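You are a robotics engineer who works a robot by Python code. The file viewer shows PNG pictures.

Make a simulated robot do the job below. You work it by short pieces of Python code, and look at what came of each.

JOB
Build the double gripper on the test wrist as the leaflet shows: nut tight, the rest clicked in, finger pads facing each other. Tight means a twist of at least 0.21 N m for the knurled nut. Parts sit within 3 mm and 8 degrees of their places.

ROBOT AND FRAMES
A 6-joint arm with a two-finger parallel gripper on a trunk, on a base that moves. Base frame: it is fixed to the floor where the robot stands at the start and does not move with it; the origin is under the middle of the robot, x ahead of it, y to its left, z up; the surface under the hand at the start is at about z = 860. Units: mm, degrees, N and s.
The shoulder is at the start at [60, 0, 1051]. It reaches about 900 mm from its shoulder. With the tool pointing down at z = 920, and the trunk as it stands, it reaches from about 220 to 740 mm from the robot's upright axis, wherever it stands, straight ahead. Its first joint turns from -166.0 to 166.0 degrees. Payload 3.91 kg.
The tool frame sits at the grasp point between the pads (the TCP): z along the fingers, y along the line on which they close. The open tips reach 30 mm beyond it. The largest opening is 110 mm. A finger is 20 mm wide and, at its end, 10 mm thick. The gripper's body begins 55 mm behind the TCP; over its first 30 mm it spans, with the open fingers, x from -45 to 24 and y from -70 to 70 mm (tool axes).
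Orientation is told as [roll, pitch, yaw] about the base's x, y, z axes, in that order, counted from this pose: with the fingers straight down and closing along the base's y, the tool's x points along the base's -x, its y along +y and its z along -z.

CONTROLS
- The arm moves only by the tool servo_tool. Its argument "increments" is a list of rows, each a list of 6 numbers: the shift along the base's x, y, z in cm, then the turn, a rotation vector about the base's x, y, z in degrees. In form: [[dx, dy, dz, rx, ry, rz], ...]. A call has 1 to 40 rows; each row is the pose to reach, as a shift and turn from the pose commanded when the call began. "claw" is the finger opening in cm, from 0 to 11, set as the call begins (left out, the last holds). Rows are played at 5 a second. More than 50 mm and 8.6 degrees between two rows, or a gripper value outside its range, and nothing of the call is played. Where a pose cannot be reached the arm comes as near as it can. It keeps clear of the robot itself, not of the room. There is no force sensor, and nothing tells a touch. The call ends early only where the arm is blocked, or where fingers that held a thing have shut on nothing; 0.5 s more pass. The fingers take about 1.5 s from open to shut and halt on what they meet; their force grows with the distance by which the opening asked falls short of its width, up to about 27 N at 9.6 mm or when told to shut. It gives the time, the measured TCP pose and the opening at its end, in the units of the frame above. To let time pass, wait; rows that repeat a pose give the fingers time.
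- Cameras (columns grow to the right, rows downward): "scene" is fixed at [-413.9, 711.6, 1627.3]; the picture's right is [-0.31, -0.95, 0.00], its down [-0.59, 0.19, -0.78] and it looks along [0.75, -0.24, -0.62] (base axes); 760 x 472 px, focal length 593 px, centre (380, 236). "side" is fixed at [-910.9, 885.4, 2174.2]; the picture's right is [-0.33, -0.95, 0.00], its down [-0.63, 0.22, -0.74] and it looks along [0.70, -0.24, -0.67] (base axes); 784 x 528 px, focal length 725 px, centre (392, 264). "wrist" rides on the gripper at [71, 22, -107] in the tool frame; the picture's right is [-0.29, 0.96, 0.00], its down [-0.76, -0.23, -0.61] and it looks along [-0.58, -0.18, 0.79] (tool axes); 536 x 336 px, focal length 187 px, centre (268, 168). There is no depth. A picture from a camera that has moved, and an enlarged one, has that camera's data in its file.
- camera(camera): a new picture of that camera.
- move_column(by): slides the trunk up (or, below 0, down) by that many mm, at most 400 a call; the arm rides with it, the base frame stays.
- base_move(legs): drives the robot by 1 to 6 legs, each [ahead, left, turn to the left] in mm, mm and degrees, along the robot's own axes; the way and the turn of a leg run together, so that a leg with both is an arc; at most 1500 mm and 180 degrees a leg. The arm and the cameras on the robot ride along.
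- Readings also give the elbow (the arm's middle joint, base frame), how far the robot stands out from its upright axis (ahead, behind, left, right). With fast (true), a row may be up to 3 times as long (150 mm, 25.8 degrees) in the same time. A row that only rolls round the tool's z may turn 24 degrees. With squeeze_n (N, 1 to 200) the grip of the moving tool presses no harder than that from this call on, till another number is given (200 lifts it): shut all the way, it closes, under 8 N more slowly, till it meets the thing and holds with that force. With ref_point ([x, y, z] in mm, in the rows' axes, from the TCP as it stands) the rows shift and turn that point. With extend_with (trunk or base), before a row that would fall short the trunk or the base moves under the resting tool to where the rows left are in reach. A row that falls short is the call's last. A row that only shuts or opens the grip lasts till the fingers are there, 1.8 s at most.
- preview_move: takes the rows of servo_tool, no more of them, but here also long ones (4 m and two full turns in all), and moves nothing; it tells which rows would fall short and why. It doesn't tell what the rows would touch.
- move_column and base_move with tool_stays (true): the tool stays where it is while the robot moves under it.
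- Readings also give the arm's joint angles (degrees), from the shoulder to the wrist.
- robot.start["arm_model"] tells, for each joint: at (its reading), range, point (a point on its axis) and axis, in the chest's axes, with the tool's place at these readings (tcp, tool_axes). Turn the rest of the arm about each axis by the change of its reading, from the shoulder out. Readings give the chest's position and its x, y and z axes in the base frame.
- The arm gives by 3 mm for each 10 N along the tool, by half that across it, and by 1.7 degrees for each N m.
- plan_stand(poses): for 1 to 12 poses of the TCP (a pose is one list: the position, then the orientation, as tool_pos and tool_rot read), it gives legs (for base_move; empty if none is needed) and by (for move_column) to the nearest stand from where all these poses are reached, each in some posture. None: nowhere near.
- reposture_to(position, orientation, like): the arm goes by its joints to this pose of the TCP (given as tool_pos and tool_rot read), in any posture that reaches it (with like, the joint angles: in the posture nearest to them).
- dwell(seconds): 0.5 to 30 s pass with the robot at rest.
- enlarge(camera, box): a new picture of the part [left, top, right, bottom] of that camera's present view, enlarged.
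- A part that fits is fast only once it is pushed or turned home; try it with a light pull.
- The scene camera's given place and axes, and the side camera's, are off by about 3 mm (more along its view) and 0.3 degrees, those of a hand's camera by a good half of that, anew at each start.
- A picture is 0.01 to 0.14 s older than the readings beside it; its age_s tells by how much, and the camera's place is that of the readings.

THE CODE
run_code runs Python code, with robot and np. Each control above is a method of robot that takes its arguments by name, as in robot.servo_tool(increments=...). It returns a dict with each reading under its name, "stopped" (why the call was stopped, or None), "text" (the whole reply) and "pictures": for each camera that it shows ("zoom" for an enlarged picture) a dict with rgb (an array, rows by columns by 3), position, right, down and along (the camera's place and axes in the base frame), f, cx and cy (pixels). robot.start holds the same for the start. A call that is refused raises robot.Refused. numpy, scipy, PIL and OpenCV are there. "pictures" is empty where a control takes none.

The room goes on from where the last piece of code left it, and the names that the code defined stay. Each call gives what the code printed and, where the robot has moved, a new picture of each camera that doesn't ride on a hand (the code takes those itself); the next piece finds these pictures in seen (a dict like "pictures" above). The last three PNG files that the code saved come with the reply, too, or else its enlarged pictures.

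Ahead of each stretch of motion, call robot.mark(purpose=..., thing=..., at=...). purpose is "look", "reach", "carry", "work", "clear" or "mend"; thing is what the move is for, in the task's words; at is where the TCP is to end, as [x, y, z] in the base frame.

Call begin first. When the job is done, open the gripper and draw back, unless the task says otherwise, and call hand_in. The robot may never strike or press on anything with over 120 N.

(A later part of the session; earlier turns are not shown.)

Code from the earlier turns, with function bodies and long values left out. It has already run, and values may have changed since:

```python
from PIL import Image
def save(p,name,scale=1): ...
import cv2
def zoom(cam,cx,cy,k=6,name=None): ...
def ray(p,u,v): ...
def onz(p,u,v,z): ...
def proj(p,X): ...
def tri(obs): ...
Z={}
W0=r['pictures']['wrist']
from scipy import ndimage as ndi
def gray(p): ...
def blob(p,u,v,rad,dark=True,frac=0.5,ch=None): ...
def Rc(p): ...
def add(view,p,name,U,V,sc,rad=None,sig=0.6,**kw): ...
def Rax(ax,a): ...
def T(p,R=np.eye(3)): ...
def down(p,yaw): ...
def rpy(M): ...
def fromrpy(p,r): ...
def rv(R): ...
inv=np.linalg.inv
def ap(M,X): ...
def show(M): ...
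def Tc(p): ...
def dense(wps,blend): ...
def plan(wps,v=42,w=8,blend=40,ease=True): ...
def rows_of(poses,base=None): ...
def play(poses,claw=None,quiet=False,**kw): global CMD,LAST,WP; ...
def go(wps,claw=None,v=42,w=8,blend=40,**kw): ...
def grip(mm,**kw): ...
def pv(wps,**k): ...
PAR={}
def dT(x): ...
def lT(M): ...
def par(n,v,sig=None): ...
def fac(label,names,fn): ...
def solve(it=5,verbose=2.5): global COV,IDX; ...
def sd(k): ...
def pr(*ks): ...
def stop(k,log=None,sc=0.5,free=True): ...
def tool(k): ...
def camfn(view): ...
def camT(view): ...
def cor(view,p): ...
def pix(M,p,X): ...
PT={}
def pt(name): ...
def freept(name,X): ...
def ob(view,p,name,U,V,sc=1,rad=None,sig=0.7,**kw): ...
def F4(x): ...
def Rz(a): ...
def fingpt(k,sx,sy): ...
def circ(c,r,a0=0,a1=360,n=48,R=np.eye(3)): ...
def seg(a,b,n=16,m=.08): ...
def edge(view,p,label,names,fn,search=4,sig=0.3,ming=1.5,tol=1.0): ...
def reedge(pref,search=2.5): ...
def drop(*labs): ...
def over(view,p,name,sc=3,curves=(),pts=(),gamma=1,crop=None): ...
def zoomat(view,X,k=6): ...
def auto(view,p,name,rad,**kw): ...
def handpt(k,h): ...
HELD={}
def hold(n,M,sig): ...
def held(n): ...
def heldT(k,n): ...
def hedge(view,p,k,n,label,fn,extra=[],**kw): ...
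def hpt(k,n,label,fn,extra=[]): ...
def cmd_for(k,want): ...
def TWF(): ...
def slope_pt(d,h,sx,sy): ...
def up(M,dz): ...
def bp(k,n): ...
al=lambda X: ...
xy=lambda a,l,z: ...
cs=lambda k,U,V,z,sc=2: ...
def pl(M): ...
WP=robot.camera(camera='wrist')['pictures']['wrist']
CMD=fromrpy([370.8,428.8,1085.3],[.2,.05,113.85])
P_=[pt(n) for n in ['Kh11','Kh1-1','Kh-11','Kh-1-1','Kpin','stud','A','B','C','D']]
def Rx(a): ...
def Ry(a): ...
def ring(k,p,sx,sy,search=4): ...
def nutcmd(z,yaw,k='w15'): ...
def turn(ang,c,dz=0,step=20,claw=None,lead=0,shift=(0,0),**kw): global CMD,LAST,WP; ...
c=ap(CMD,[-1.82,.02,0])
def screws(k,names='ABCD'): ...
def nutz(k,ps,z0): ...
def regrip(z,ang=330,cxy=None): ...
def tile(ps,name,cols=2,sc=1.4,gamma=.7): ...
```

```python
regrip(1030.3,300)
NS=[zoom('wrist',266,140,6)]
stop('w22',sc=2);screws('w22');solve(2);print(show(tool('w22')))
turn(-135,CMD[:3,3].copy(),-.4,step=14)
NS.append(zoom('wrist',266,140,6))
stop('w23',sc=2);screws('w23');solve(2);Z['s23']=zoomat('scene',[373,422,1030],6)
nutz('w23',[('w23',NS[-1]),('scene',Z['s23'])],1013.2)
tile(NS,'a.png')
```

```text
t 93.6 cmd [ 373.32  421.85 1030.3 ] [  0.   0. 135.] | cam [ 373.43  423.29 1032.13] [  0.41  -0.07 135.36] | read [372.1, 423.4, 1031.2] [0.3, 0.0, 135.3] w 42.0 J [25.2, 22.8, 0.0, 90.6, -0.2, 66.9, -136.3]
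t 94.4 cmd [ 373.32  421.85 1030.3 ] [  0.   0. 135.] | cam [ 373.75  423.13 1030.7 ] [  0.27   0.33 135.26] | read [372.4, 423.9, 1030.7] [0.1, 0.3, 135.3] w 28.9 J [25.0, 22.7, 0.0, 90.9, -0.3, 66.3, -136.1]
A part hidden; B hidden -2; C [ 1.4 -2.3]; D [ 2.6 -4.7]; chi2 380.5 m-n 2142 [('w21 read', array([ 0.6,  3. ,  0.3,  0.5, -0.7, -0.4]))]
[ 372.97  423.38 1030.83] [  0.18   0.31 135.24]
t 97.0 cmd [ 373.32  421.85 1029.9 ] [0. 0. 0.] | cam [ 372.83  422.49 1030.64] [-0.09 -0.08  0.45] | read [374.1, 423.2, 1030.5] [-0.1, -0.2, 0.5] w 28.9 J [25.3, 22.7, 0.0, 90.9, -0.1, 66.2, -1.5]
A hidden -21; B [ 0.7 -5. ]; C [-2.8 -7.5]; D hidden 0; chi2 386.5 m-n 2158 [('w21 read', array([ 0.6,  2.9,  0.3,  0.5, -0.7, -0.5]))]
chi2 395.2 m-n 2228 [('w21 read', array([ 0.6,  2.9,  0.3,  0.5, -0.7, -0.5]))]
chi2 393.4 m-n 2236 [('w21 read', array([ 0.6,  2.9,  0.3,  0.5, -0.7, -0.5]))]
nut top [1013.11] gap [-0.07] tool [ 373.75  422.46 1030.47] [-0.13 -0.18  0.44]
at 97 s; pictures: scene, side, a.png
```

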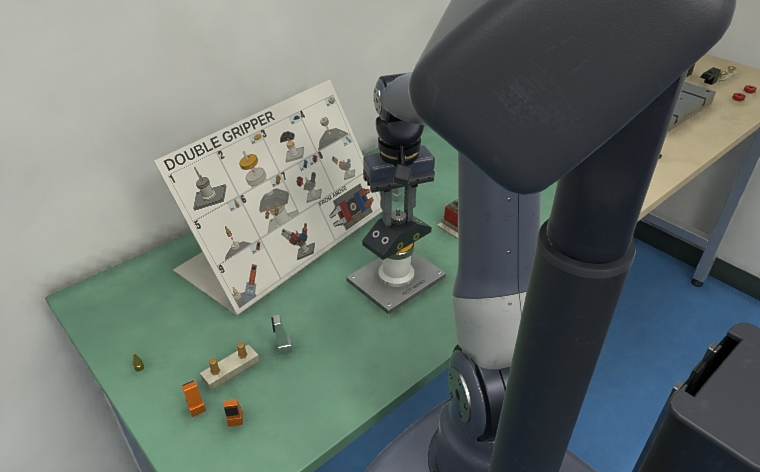

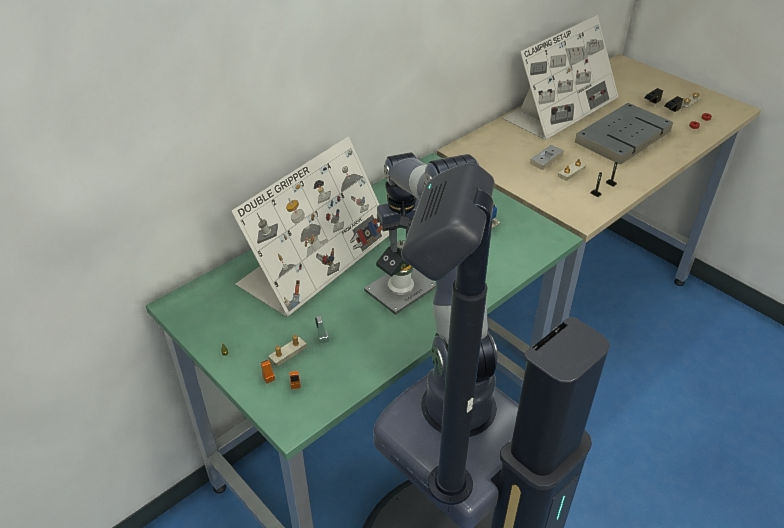

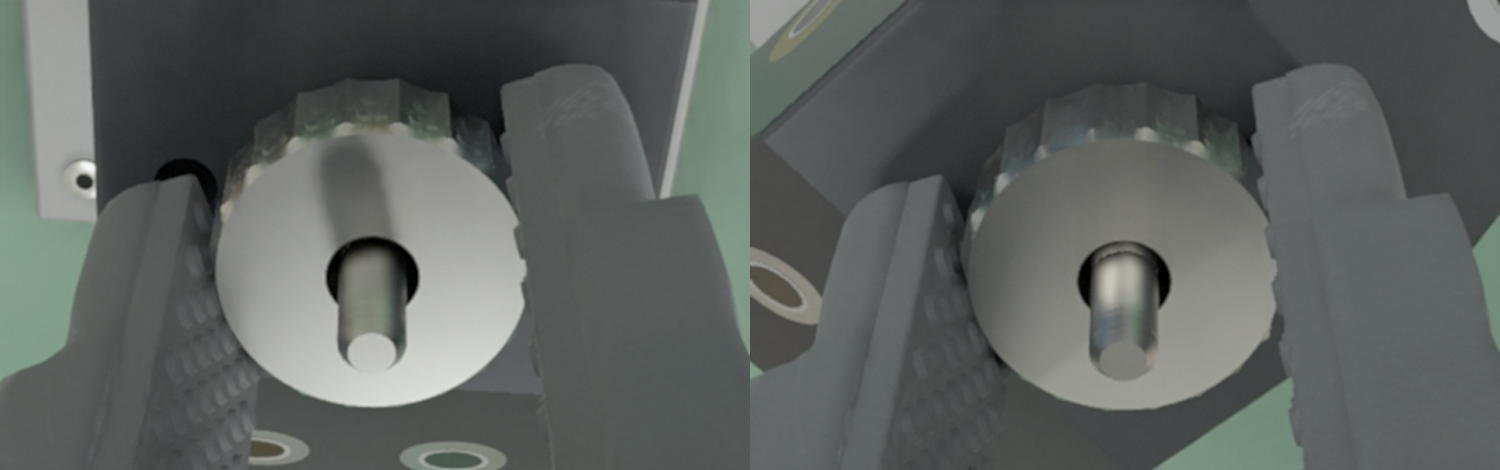

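```python
turn(-45,CMD[:3,3].copy(),-.1,step=8)
NS.append(zoom('wrist',266,140,6))
stop('w24',sc=4);screws('w24');solve(2);Z['s24']=zoomat('scene',[373,422,1030],6)
nutz('w24',[('w24',NS[-1]),('scene',Z['s24'])],1013.1)
tile(NS[-2:],'a.png');tile([Z['s23'],Z['s24']],'b.png',sc=1.1)
```

```text
t 98.7 cmd [ 373.32  421.85 1029.8 ] [  0.   0. -45.] | cam [ 372.89  422.13 1029.77] [  0.16   0.14 -44.01] | read [372.6, 423.6, 1031.7] [0.1, 0.1, -44.0] w 27.3 J [25.3, 22.7, 0.0, 90.9, 0.2, 66.4, 42.8]
A [ 1.4 14.9]; B [7.  4.7]; C part hidden; D hidden -2; chi2 404.5 m-n 2252 [('w21 read', array([ 0.6,  2.9,  0.2,  0.5, -0.7, -0.5]))]
chi2 426.3 m-n 2318 [('w21 read', array([ 0.5,  3. ,  0.3,  0.5, -0.7, -0.5]))]
chi2 415.0 m-n 2327 [('w21 read', array([ 0.5,  3. ,  0.3,  0.5, -0.7, -0.5]))]
nut top [1013.11] gap [-0.08] tool [ 372.79  422.93 1030.89] [  0.06   0.09 -44.02]
at 99 s; pictures: scene, side, a.png, b.png
```

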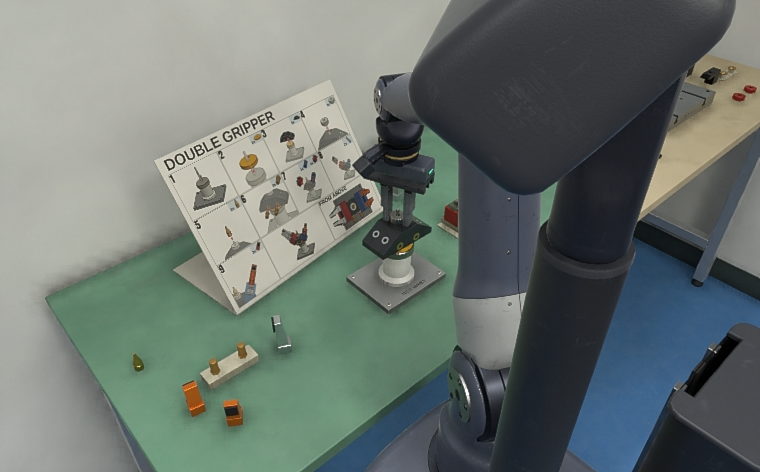

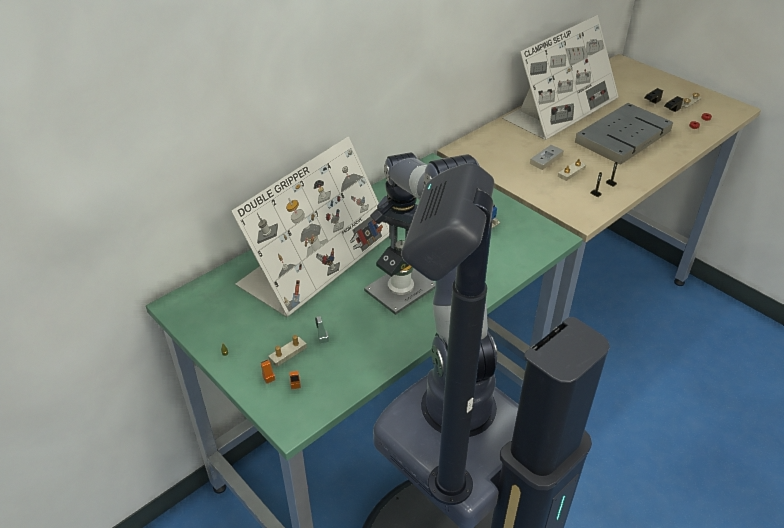

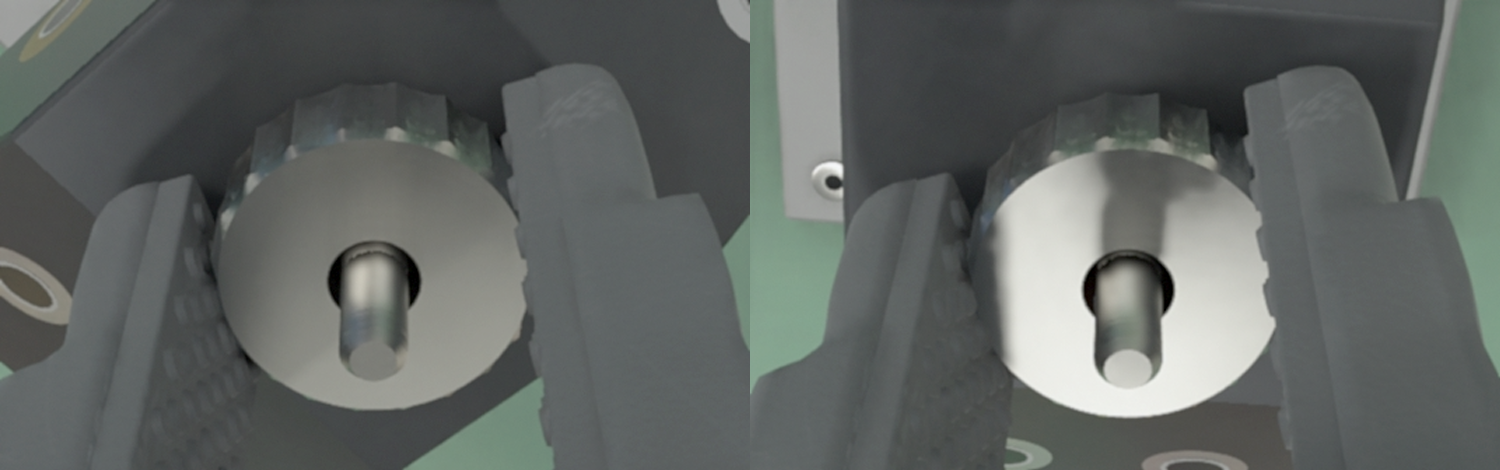

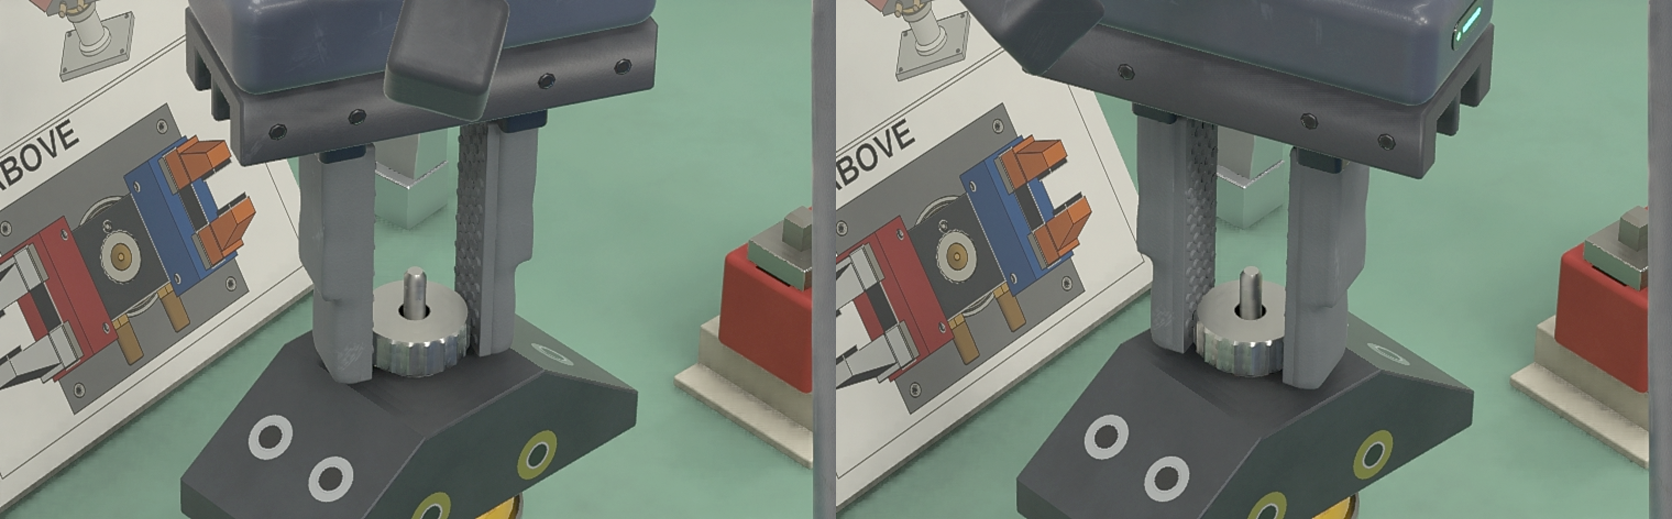

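```python
drop('w21 read')
robot.mark(purpose='clear',thing='knurled nut',at=[373,422,1075])
grip(40)
stop('w25',sc=1);screws('w25');solve(2);print(show(tool('w24')),show(tool('w25')))
print('torque',(rpy(tool('w24'))[2]-rpy(tool('w25'))[2])/1.7)
Z['s25']=zoomat('scene',[373,422,1000],6)
over('scene',Z['s25'],'a.png',2,pts=[pt(n) for n in PT if n[0]=='K'],gamma=.7)
Z['s_z']=zoomat('scene',[300,891,880],6);Z['d_z']=zoomat('side',[300,891,880],6)
over('scene',Z['s_z'],'b.png',5,crop=[1500,700,2300,1700])
```

```text
t 99.3 cmd [ 373.32  421.85 1029.8 ] [  0.   0. -45.] | cam [ 373.27  422.05 1031.64] [  0.07   0.1  -45.02] | read [373.2, 422.6, 1031.8] [0.0, 0.1, -45.1] w 40.5 J [25.4, 22.7, 0.0, 90.8, 0.2, 66.6, 43.7]
A [-1.9  1.7]; B [2.7 3.5]; C part hidden; D hidden -1; chi2 408.6 m-n 2337 []
[ 372.82  422.92 1030.89] [  0.06   0.08 -44.01] [ 373.16  422.01 1031.76] [ -0.01   0.09 -45.1 ]
torque 0.6368281071095753
at 99 s; pictures: scene, side, a.png, b.png
```

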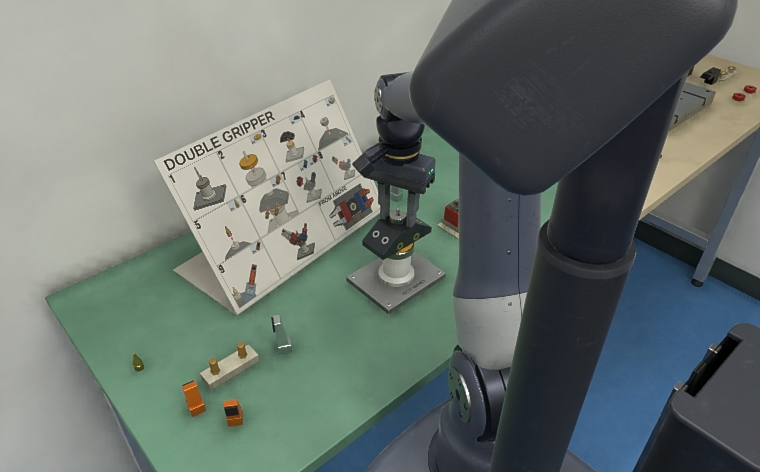

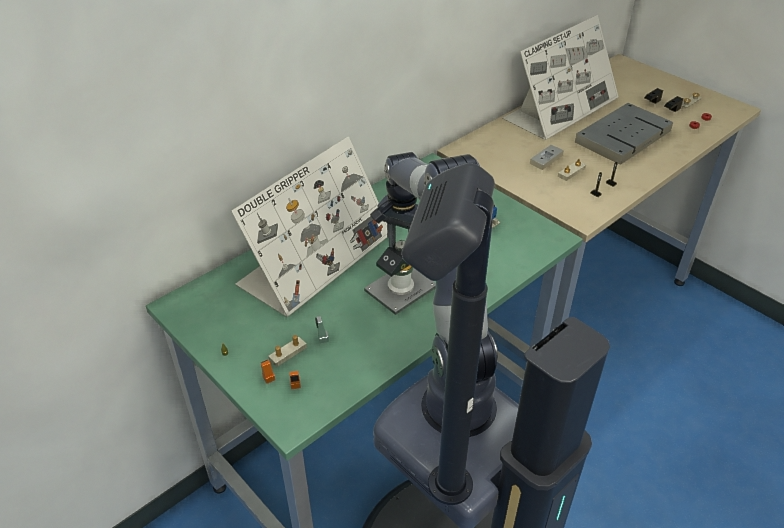

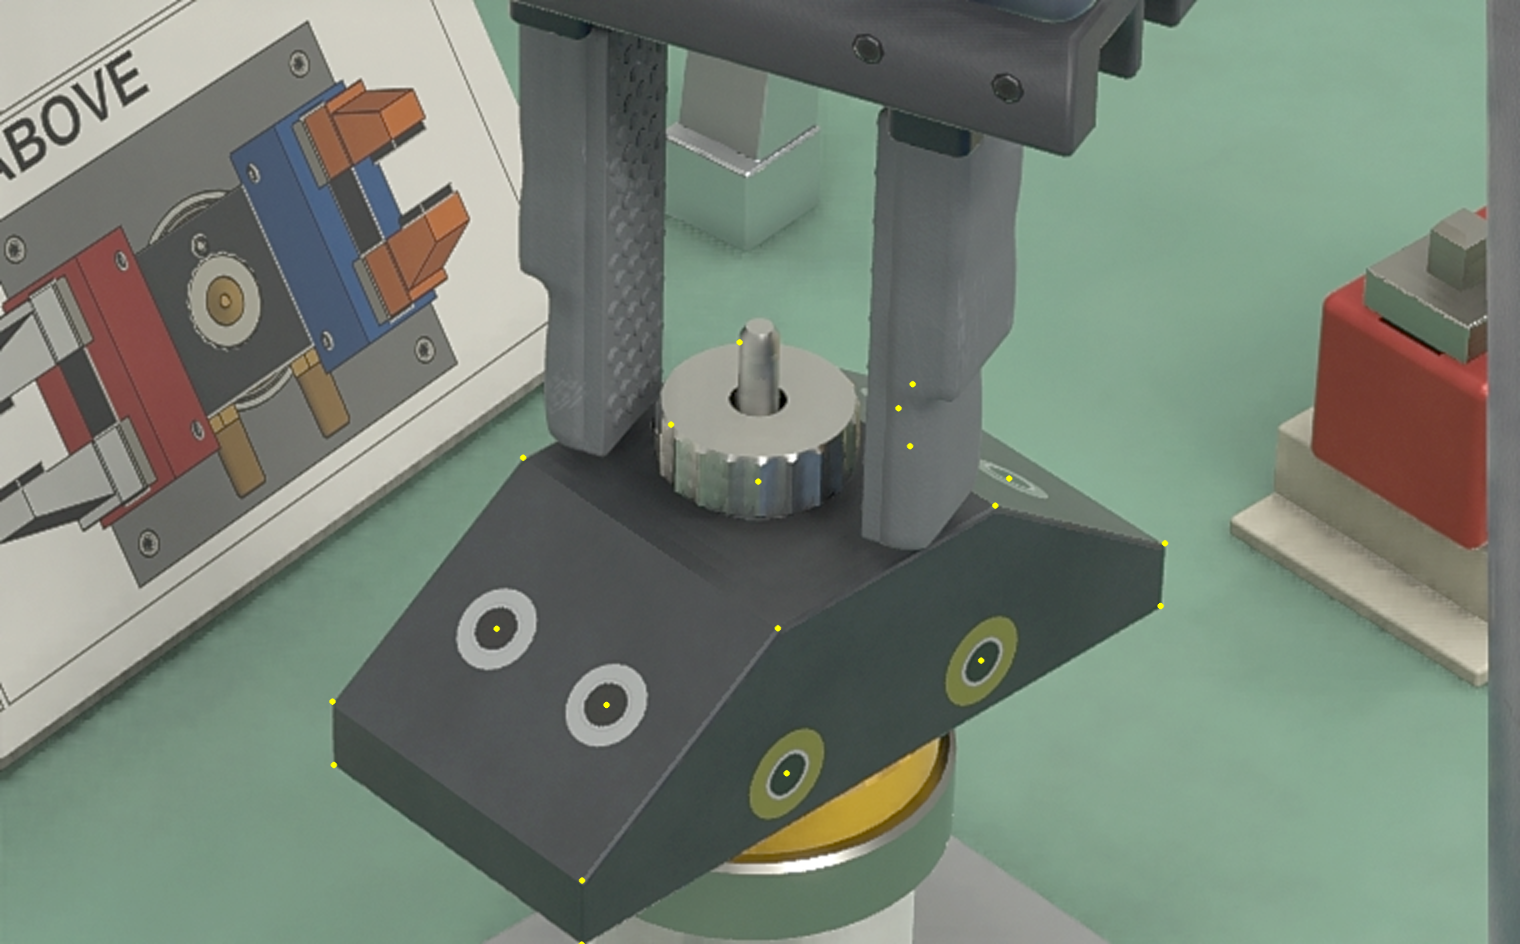

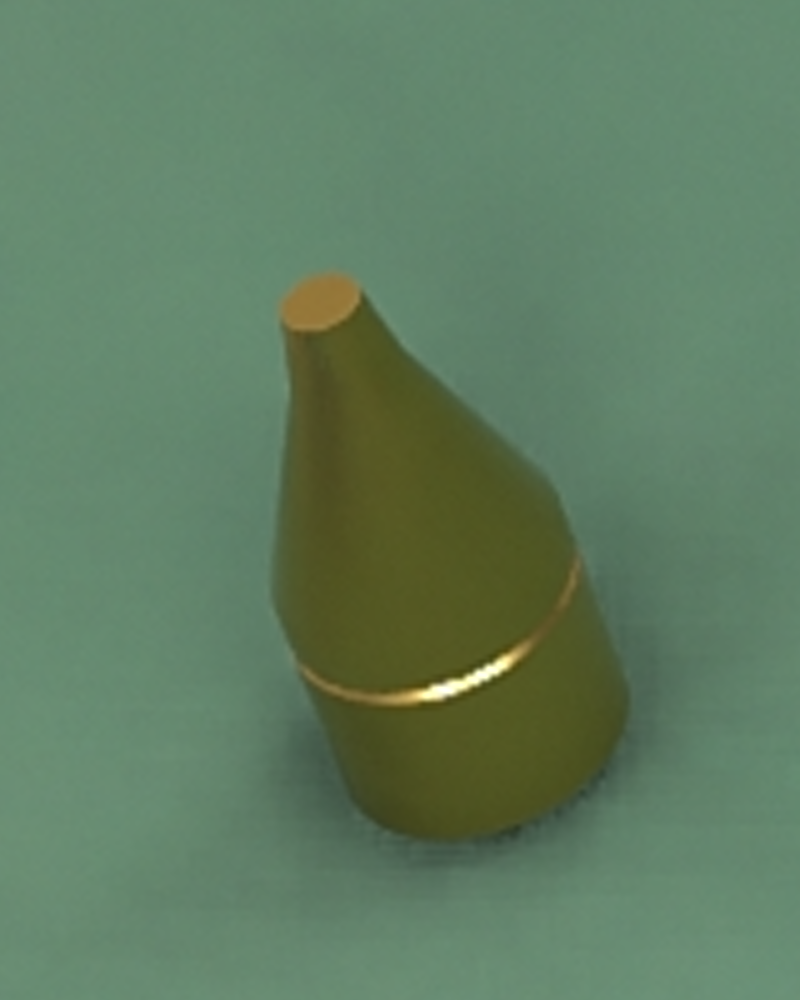

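```python
def sil(M,r,z0,z1,campos,s,n=10):
    c=ap(inv(M),campos);d=np.hypot(*c[:2]);a=np.arctan2(c[1],c[0])+s*np.arccos(r/d)
    return ap(M,np.stack([np.full(n,r*np.cos(a)),np.full(n,r*np.sin(a)),np.linspace(z0,z1,n)],1))
def azim(M,view): c=ap(inv(M),camT(view)[:3,3]);return np.degrees(np.arctan2(c[1],c[0]))
par('NOZ',[299.6,891.5],5);par('zd',[8,40,2.2],3)
PT['noztip']=(['NOZ','zt','zd'],lambda x,z,d:np.r_[x,z+d[1]])
ob('scene',Z['s_z'],'noztip',1821,1002,5,sig=.5);solve(2)
def fitnoz(v,p,s):
    cp=camT(v)[:3,3];a=azim(T([*PAR['NOZ'],860]),v)
    for sg in(1,-1): edge(v,p,f'nozs{sg}',['NOZ','zt','zd'],lambda x,z,d,sg=sg:sil(T(np.r_[x,z]),d[0],2,16,cp,sg),search=s)
    edge(v,p,'nozb',['NOZ','zt','zd'],lambda x,z,d:circ(np.r_[x,z+.4],d[0],a-65,a+65,20),search=s,sig=.8)
for s in(6,2.5): fitnoz('scene',Z['s_z'],s);solve(2)
pr('NOZ','zd')
go([up(CMD,42)])
robot.mark(purpose='reach',thing='brass nozzle',at=[300,891,893])
tg=down([*(PAR['NOZ']+[.3,-.7]),945],0)
go([down(xy(560,450,1075),-25),up(tg,45),tg],claw=36,blend=[90,25])
stop('w26',sc=.8);solve(2)
Z['w26_z']=zoomat('w26',[*PAR['NOZ'],880],5)
for s in(6,2.5):
    edge('w26',Z['w26_z'],'tip',['NOZ','zt','zd'],lambda x,z,d:circ(np.r_[x,z+d[1]],d[2],n=24),search=s);fitnoz('w26',Z['w26_z'],s);solve(2)
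pr('NOZ','zd','w26');over('w26',Z['w26_z'],'a.png',2.5);save(WP,'b.png',2);W26=WP
```

```text
chi2 409.4 m-n 2339 []
chi2 489.1 m-n 2368 [('scene:nozs-1', np.float64(2.5))]
chi2 413.6 m-n 2368 []
NOZ [296.81 890.72] +- [0.43 0.28]
zd [ 7.4  37.88  2.2 ] +- [0.03 0.28 3.  ]
t 100.3 cmd [ 373.32  421.85 1071.8 ] [  0.   0. -45.] | cam [ 371.92  422.65 1073.06] [  0.18   0.14 -45.15] | read [372.6, 422.7, 1073.3] [0.0, 0.0, -45.1] w 40.5 J [25.3, 19.7, 0.0, 86.8, 0.1, 73.4, 43.9]
t 104.2 cmd [297.11 890.02 945.  ] [0. 0. 0.] | cam [296.51 890.79 945.83] [0.06 0.2  0.23] | read [294.7, 890.7, 946.7] [0.0, 0.2, 0.1] w 35.4 J [-29.9, 51.2, 0.0, 60.1, 0.2, 68.8, 53.8]
chi2 422.9 m-n 2380 []
no edge nozs1
chi2 524.5 m-n 2412 [('w26:nozs-1', array([4.3, 4.5, 3.7, 2.7, 1.8, 1.4, 0.2, 0.1]))]
chi2 489.9 m-n 2427 [('w26:nozs-1', array([ 3.2,  1.4,  2.4,  1. , -0.1, -0.6, -1.6]))]
NOZ [297.52 891.17] +- [0.34 0.23]
zd [ 7.33 37.09  2.  ] +- [0.03 0.26 0.04]
w26 [ 0.99  0.14 -2.26  0.03  0.21 -0.12] +- [0.28 0.24 0.34 0.06 0.06 0.07]
at 104 s; pictures: scene, side, a.png, b.png
```

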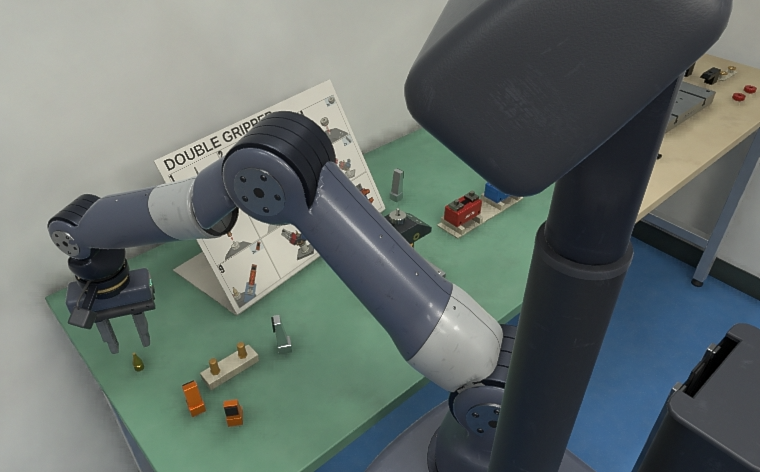

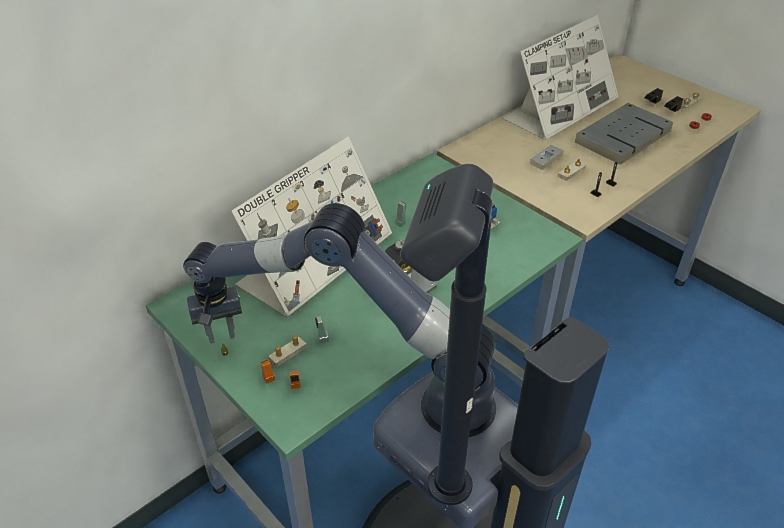

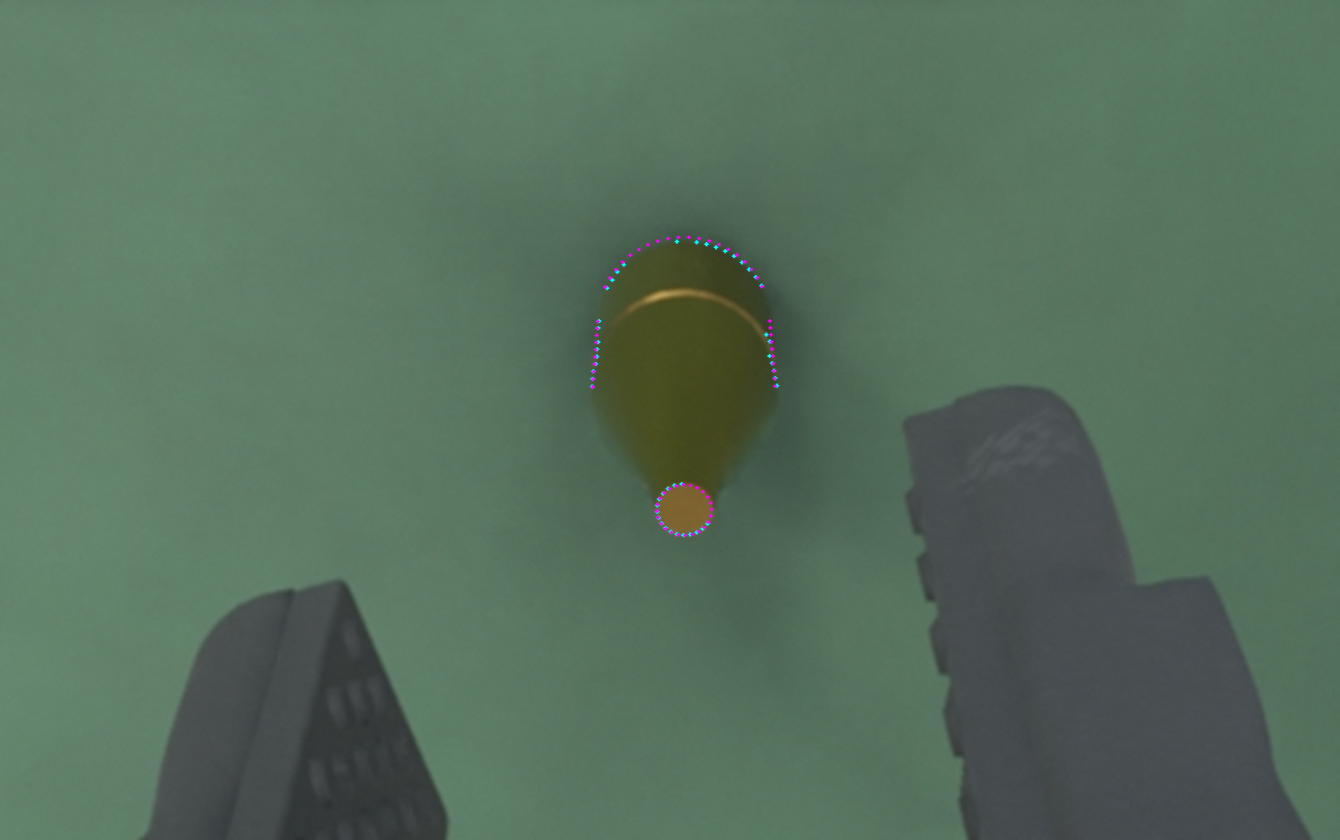

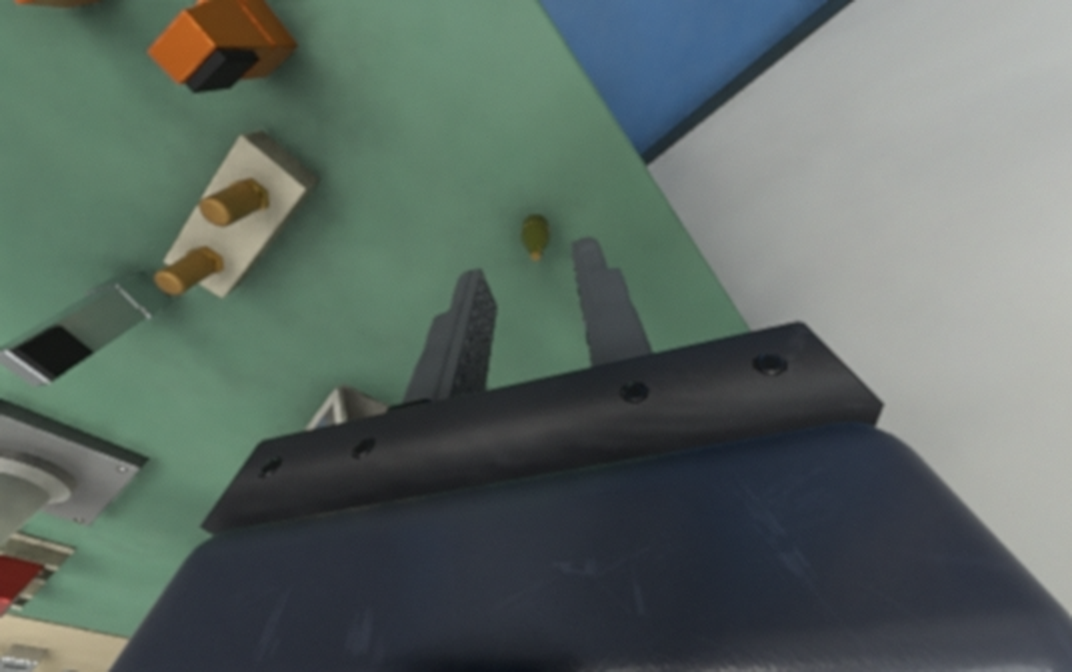

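```python
drop('w26:nozs1','w26:nozs-1','w26:nozb');solve(2);screws('w26','AD');solve(2);pr('NOZ','zd','w26')
Z['s26_h']=zoomat('scene',ap(tool('w26'),[10,0,-25]),5)
over('scene',Z['s26_h'],'a.png',1.5,pts=[pt(handpt('w26',h)) for h in('hs1','hs2','hs3','hs4')],gamma=.7)
Z['w26_s']=zoom('wrist',118,108,3.6);Z['w26_o']=zoom('wrist',110,28,6);Z['w26_g']=zoom('wrist',45,163,5)
save(Z['w26_s'],'b.png',3);tile([Z['w26_o'],Z['w26_g']],'c.png',sc=1.5,gamma=1)
```

```text
chi2 430.5 m-n 2397 []
A [-3.6 -1.8]; D [-3.1 -1.5]; chi2 434.1 m-n 2401 [('w26 read', array([-2.8, -1.3,  0.4,  0.6, -0.4, -0.7]))]
NOZ [297.04 891.17] +- [0.33 0.22]
zd [ 7.41 37.76  1.99] +- [0.03 0.28 0.04]
w26 [ 0.76 -0.07 -1.47  0.06  0.16 -0.17] +- [0.25 0.24 0.3  0.04 0.06 0.03]
at 104 s; pictures: a.png, b.png, c.png
```

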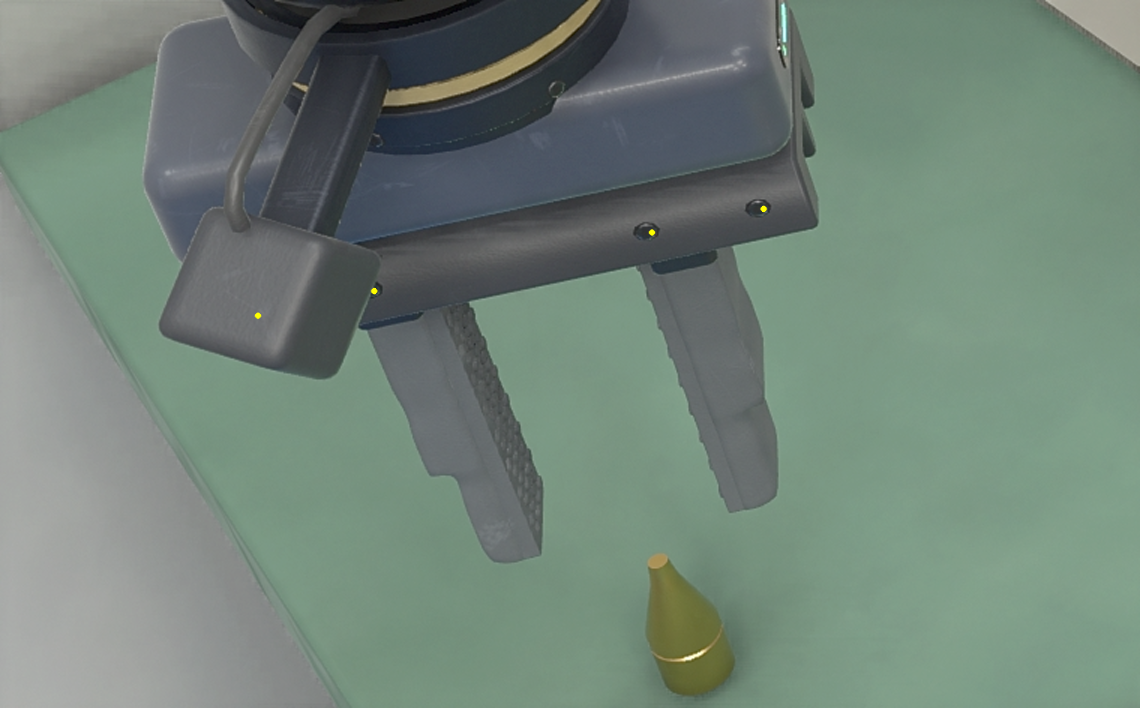

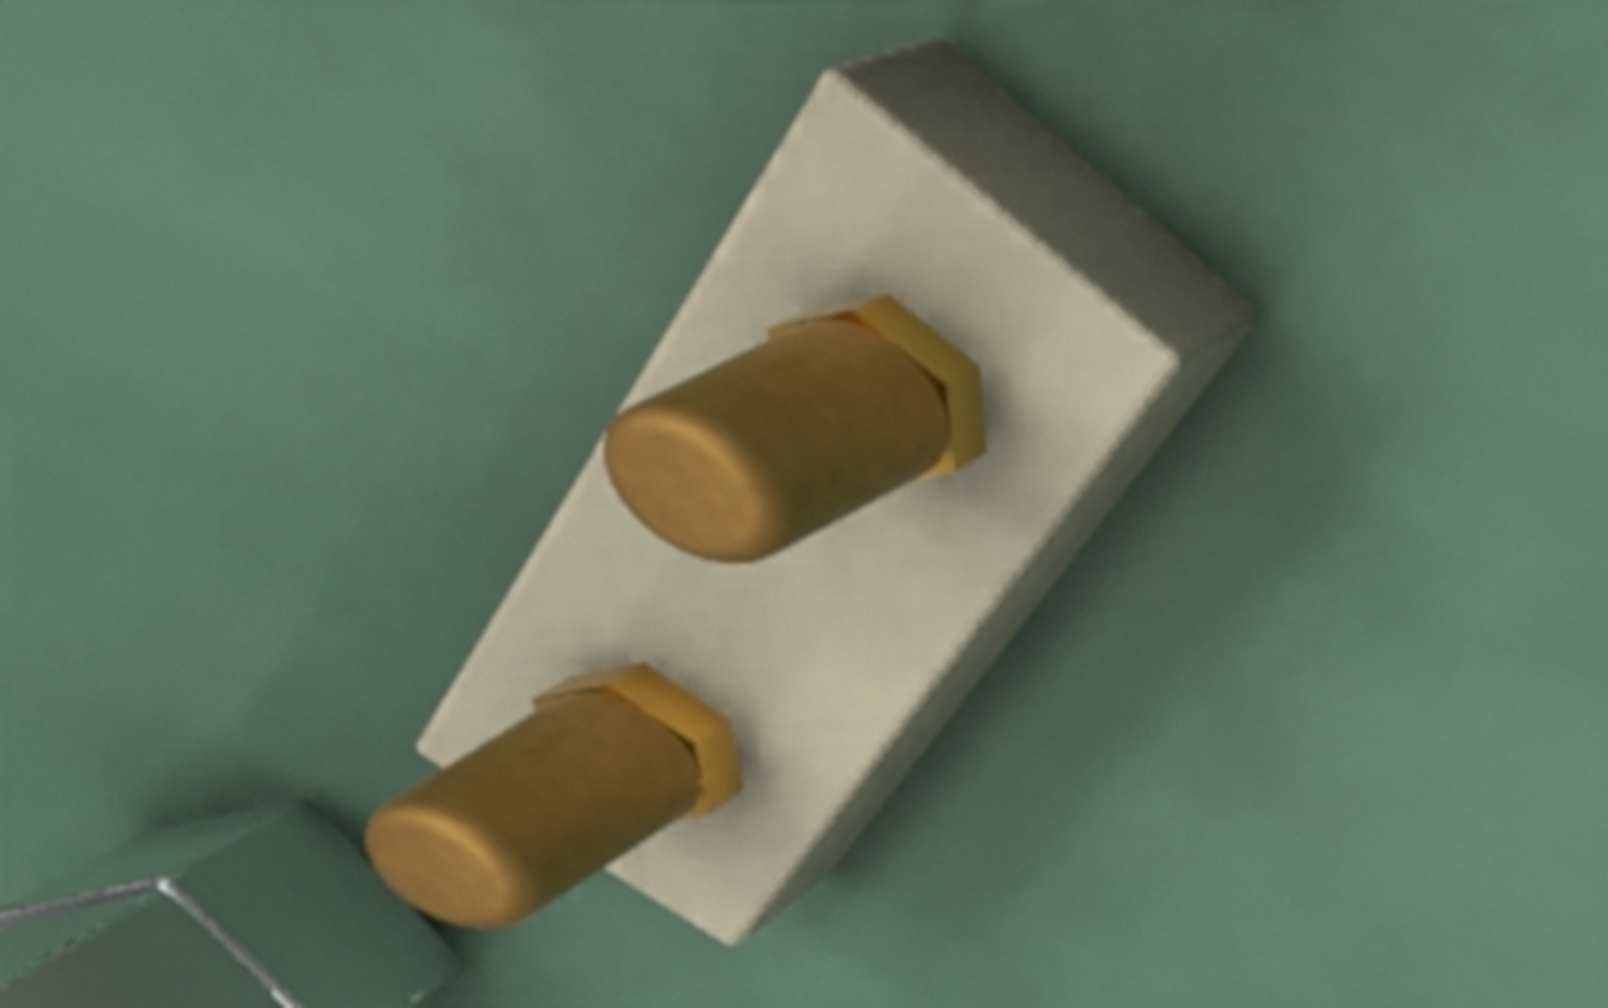

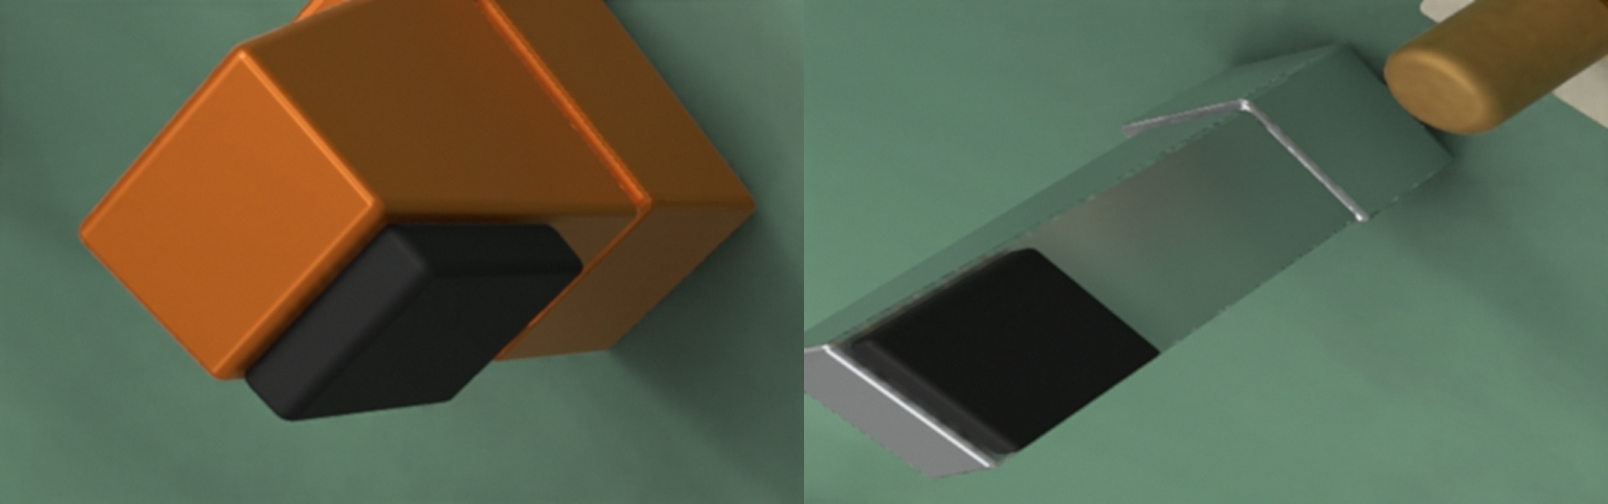

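```python
for h,U,V in(('hs3',646.5,231.5),('hs4',758.5,208)): ob('scene',Z['s26_h'],handpt('w26',h),U,V,1.5)
par('HO',[250,750,875,24],10);par('hd',[14,45],3);par('S1',[240,773],3);par('S2',[260.5,727],3);par('sh',[28],5)
for sx in(1,-1):
    for sy in(1,-1): PT[f'HO{sx}{sy}']=(['HO','hd'],lambda x,d,sx=sx,sy=sy:ap(F4(x),[sx*d[0],sy*d[1],0]))
for s_ in('S1','S2'): PT[s_]=([s_,'HO','sh'],lambda x,h,d:np.r_[x,h[2]+d])
for v,k,sc,L in[('scene','s_s',2,[('HO11',184,751),('HO1-1',767,406),('HO-1-1',881,525),('HO-11',297,881),('S1',340,603),('S2',671,408)]),
 ('w26','w26_s',3,[('HO-11',827,68),('HO11',1180,358),('HO1-1',733,947),('HO-1-1',415,747),('S1',680,487),('S2',435,872)]),
 ('w13','w13_s',3,[('HO1-1',1352,110),('HO-1-1',1463,215),('HO-11',803,653),('S1',1014,662),('S2',1452,394)]),
 ('w6','w6_g',3,[('HO1-1',917,774),('HO-1-1',1148,708)])]:
    for n,U,V in L: ob(v,Z[k],n,U,V,sc,sig=1.2)
solve(3);pr('HO','hd','S1','S2','sh','NOZ','zd','w26')
tg=cmd_for('w26',down([*PAR['NOZ'],894],0));tg[:3,:3]=CMD[:3,:3]
go([up(tg,35),tg],v=18,blend=10)
grip(0)
stop('w27',sc=.8);screws('w27','A');solve(2)
hold('Hz',inv(tool('w27'))@T([*PAR['NOZ'],PAR['zt'][0]]),[2,2,2,1,1,.01])
nm,f=heldT('w27','Hz');fac('noz z',nm+['NOZ','zt'],lambda x,h,d,z,f=f:np.r_[(f(x,h)[:3,3]-np.r_[d,z])/[.6,1.5,.15],f(x,h)[:2,2]/.008])
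fac('noz centred',['Hz'],lambda h:ap(HELD['Hz']@dT(h),[[0,0,0],[0,0,20]])[:,1]/.1)
Z['w27_z']=zoomat('w27',[*PAR['NOZ'],882],5);solve(2)
for s in(8,2.5):
    hedge('w27',Z['w27_z'],'w27','Hz','tip',lambda d:circ([0,0,d[1]],d[2],n=24),['zd'],search=s);solve(2)
print(held('Hz'));over('w27',Z['w27_z'],'a.png',2.5,[ap(tool('w27')@held('Hz'),circ([0,0,z],7.45)) for z in(0,12)],gamma=.7);save(WP,'b.png',2)
```

```text
chi2 464.9 m-n 2443 [('w26 read', array([-2.9, -0.6, -0.2,  0.8, -0. , -0.5]))]
HO [249.2  749.97 875.84  24.08] +- [0.21 0.2  0.33 0.13]
hd [14.67 44.69] +- [0.1  0.11]
S1 [238.74 772.69] +- [0.27 0.27]
S2 [259.22 726.96] +- [0.27 0.27]
sh [27.04] +- [0.24]
NOZ [297.62 891.32] +- [0.28 0.22]
zd [ 7.43 37.4   1.98] +- [0.03 0.29 0.04]
w26 [ 0.66  0.32 -1.82  0.08  0.2  -0.14] +- [0.24 0.22 0.24 0.04 0.05 0.03]
t 105.5 cmd [298.28 891.   892.18] [0. 0. 0.] | cam [296.51 891.32 893.1 ] [0.02 0.24 0.14] | read [297.7, 890.9, 893.2] [-0.1, 0.2, 0.1] w 35.4 J [-29.9, 55.7, 0.0, 61.8, 0.2, 62.6, 53.8]
t 106.3 cmd [298.28 891.   892.18] [0. 0. 0.] | cam [296.49 891.63 893.3 ] [-0.03  0.25  0.15] | read [297.6, 891.2, 893.4] [-0.1, 0.2, 0.1] w 14.0 J [-29.9, 55.7, 0.0, 61.7, 0.2, 62.8, 53.8]
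A [ 9.8 -7.9]; chi2 467.8 m-n 2457 [('w26 read', array([-2.9, -0.6, -0.2,  0.7, -0. , -0.5]))]
chi2 467.8 m-n 2464 [('w26 read', array([-2.9, -0.6, -0.2,  0.7, -0. , -0.5]))]
chi2 481.1 m-n 2487 [('w26 read', array([-3. , -0.5, -0.2,  0.7, -0.1, -0.4]))]
chi2 470.3 m-n 2488 [('w26 read', array([-3. , -0.5, -0.2,  0.7, -0.1, -0.4]))]
[[-1.   -0.    0.   -0.83]
 [-0.    1.    0.   -0.  ]
 [-0.    0.   -1.   34.29]
 [ 0.    0.    0.    1.  ]]
at 106 s; pictures: scene, side, a.png, b.png
```

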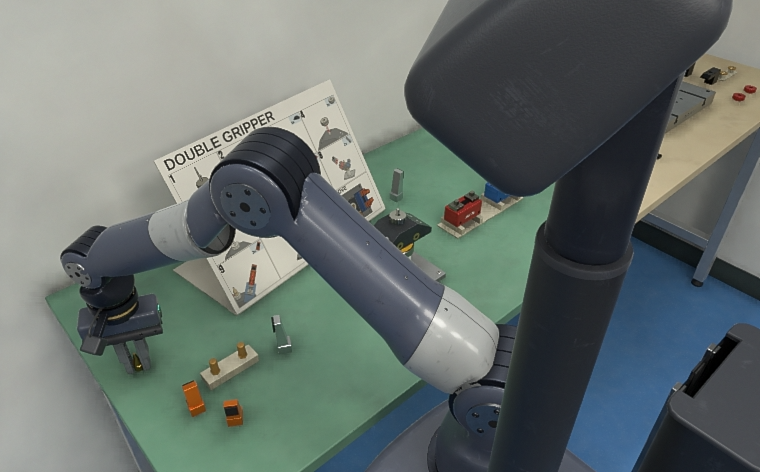

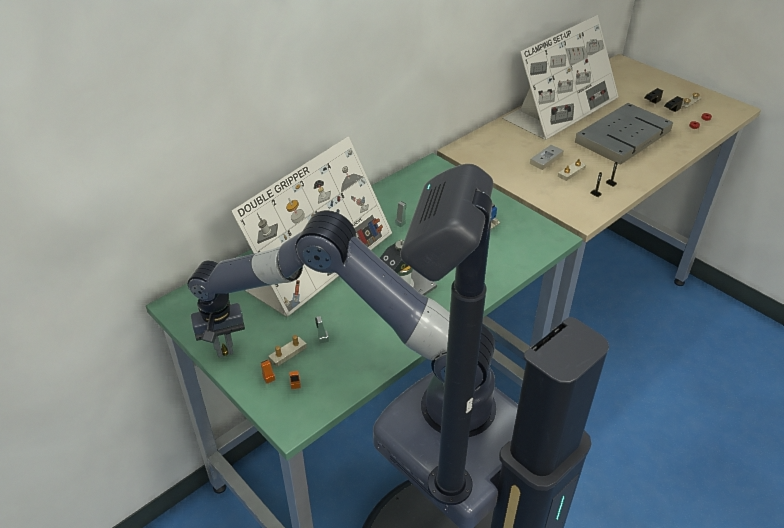

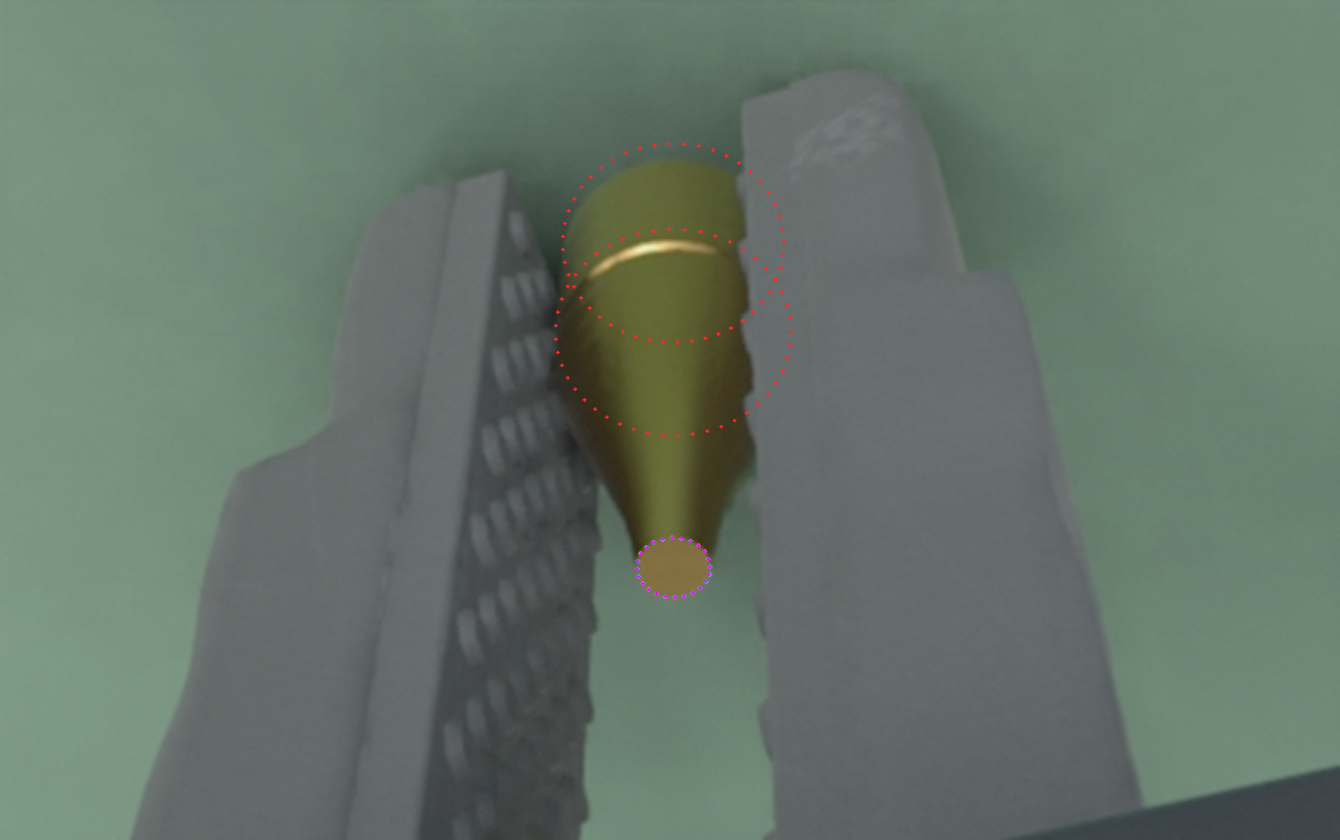

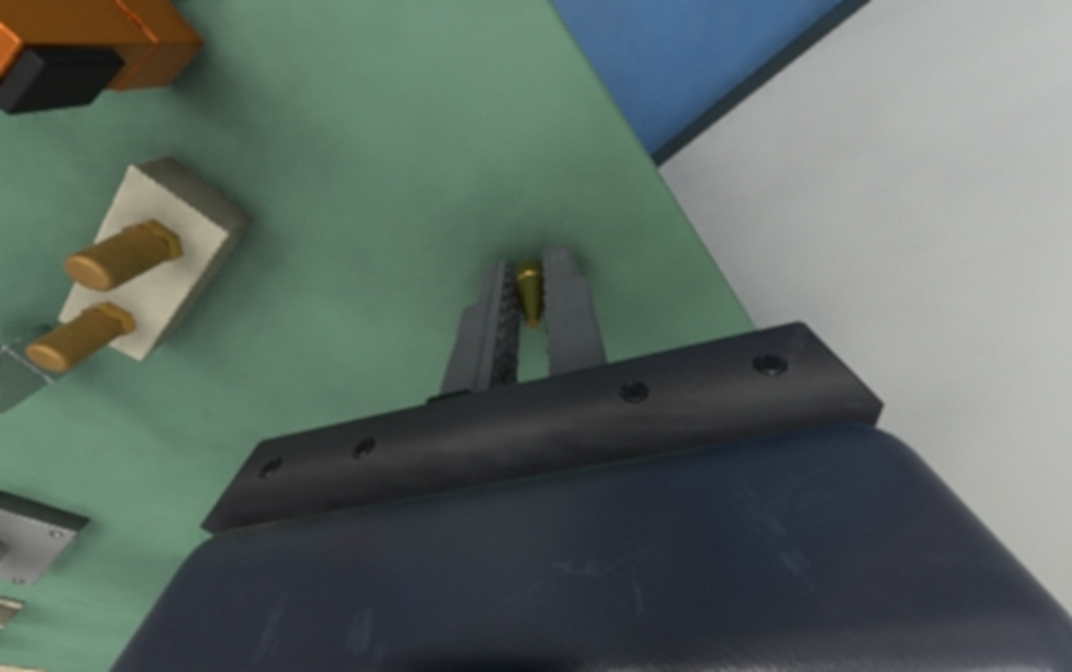

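```python
drop('w26 read')
Z['w27_s']=zoom('wrist',68,133,2.8)
robot.mark(purpose='carry',thing='brass nozzle',at=[373,422,1047])
tg=down([372.9,422.0,1065.5],-12)
go([up(CMD,110),down(xy(535,330,1088),-10),up(tg,18),tg],blend=[55,60,15])
stop('w28',sc=.8);screws('w28');solve(2)
Z['w28_n']=zoom('wrist',268,115,2.4);Z['w28_z']=zoom('wrist',266,140,5);Z['s28']=zoomat('scene',[373,422,1065],5.5)
N=tool('w28')@held('Hz');cv=[ap(N,circ([0,0,z],7.45)) for z in(0,11)]+[ap(N,circ([0,0,PAR['zd'][1]],2)),circ([*pt('stud')[:2],1013.1],PAR['nr'][1])]
print(N[:3,3]-pt('stud'))
over('w28',Z['w28_n'],'a.png',2,cv,P_,gamma=.7);over('w28',Z['w28_z'],'b.png',2,cv,gamma=.7);over('scene',Z['s28'],'c.png',2,cv,[pt(handpt('w28',h)) for h in('hs1','hs2','hs3','hs4')],gamma=.7)
```

```text
t 110.5 cmd [ 372.9  422.  1065.5] [  0.   0. -12.] | cam [ 372.63  423.75 1067.49] [ -0.03   0.26 -11.74] | read [373.1, 424.3, 1067.8] [-0.2, 0.1, -11.8] w 14.0 J [25.2, 20.3, 0.0, 87.1, -0.1, 72.8, 10.7]
A [-4.1  4. ]; B [-0.1  5.5]; C [ 0.  -1.2]; D hidden -6; chi2 470.0 m-n 2500 []
[0.28 0.59 6.92]
at 111 s; pictures: scene, side, a.png, b.png, c.png
```

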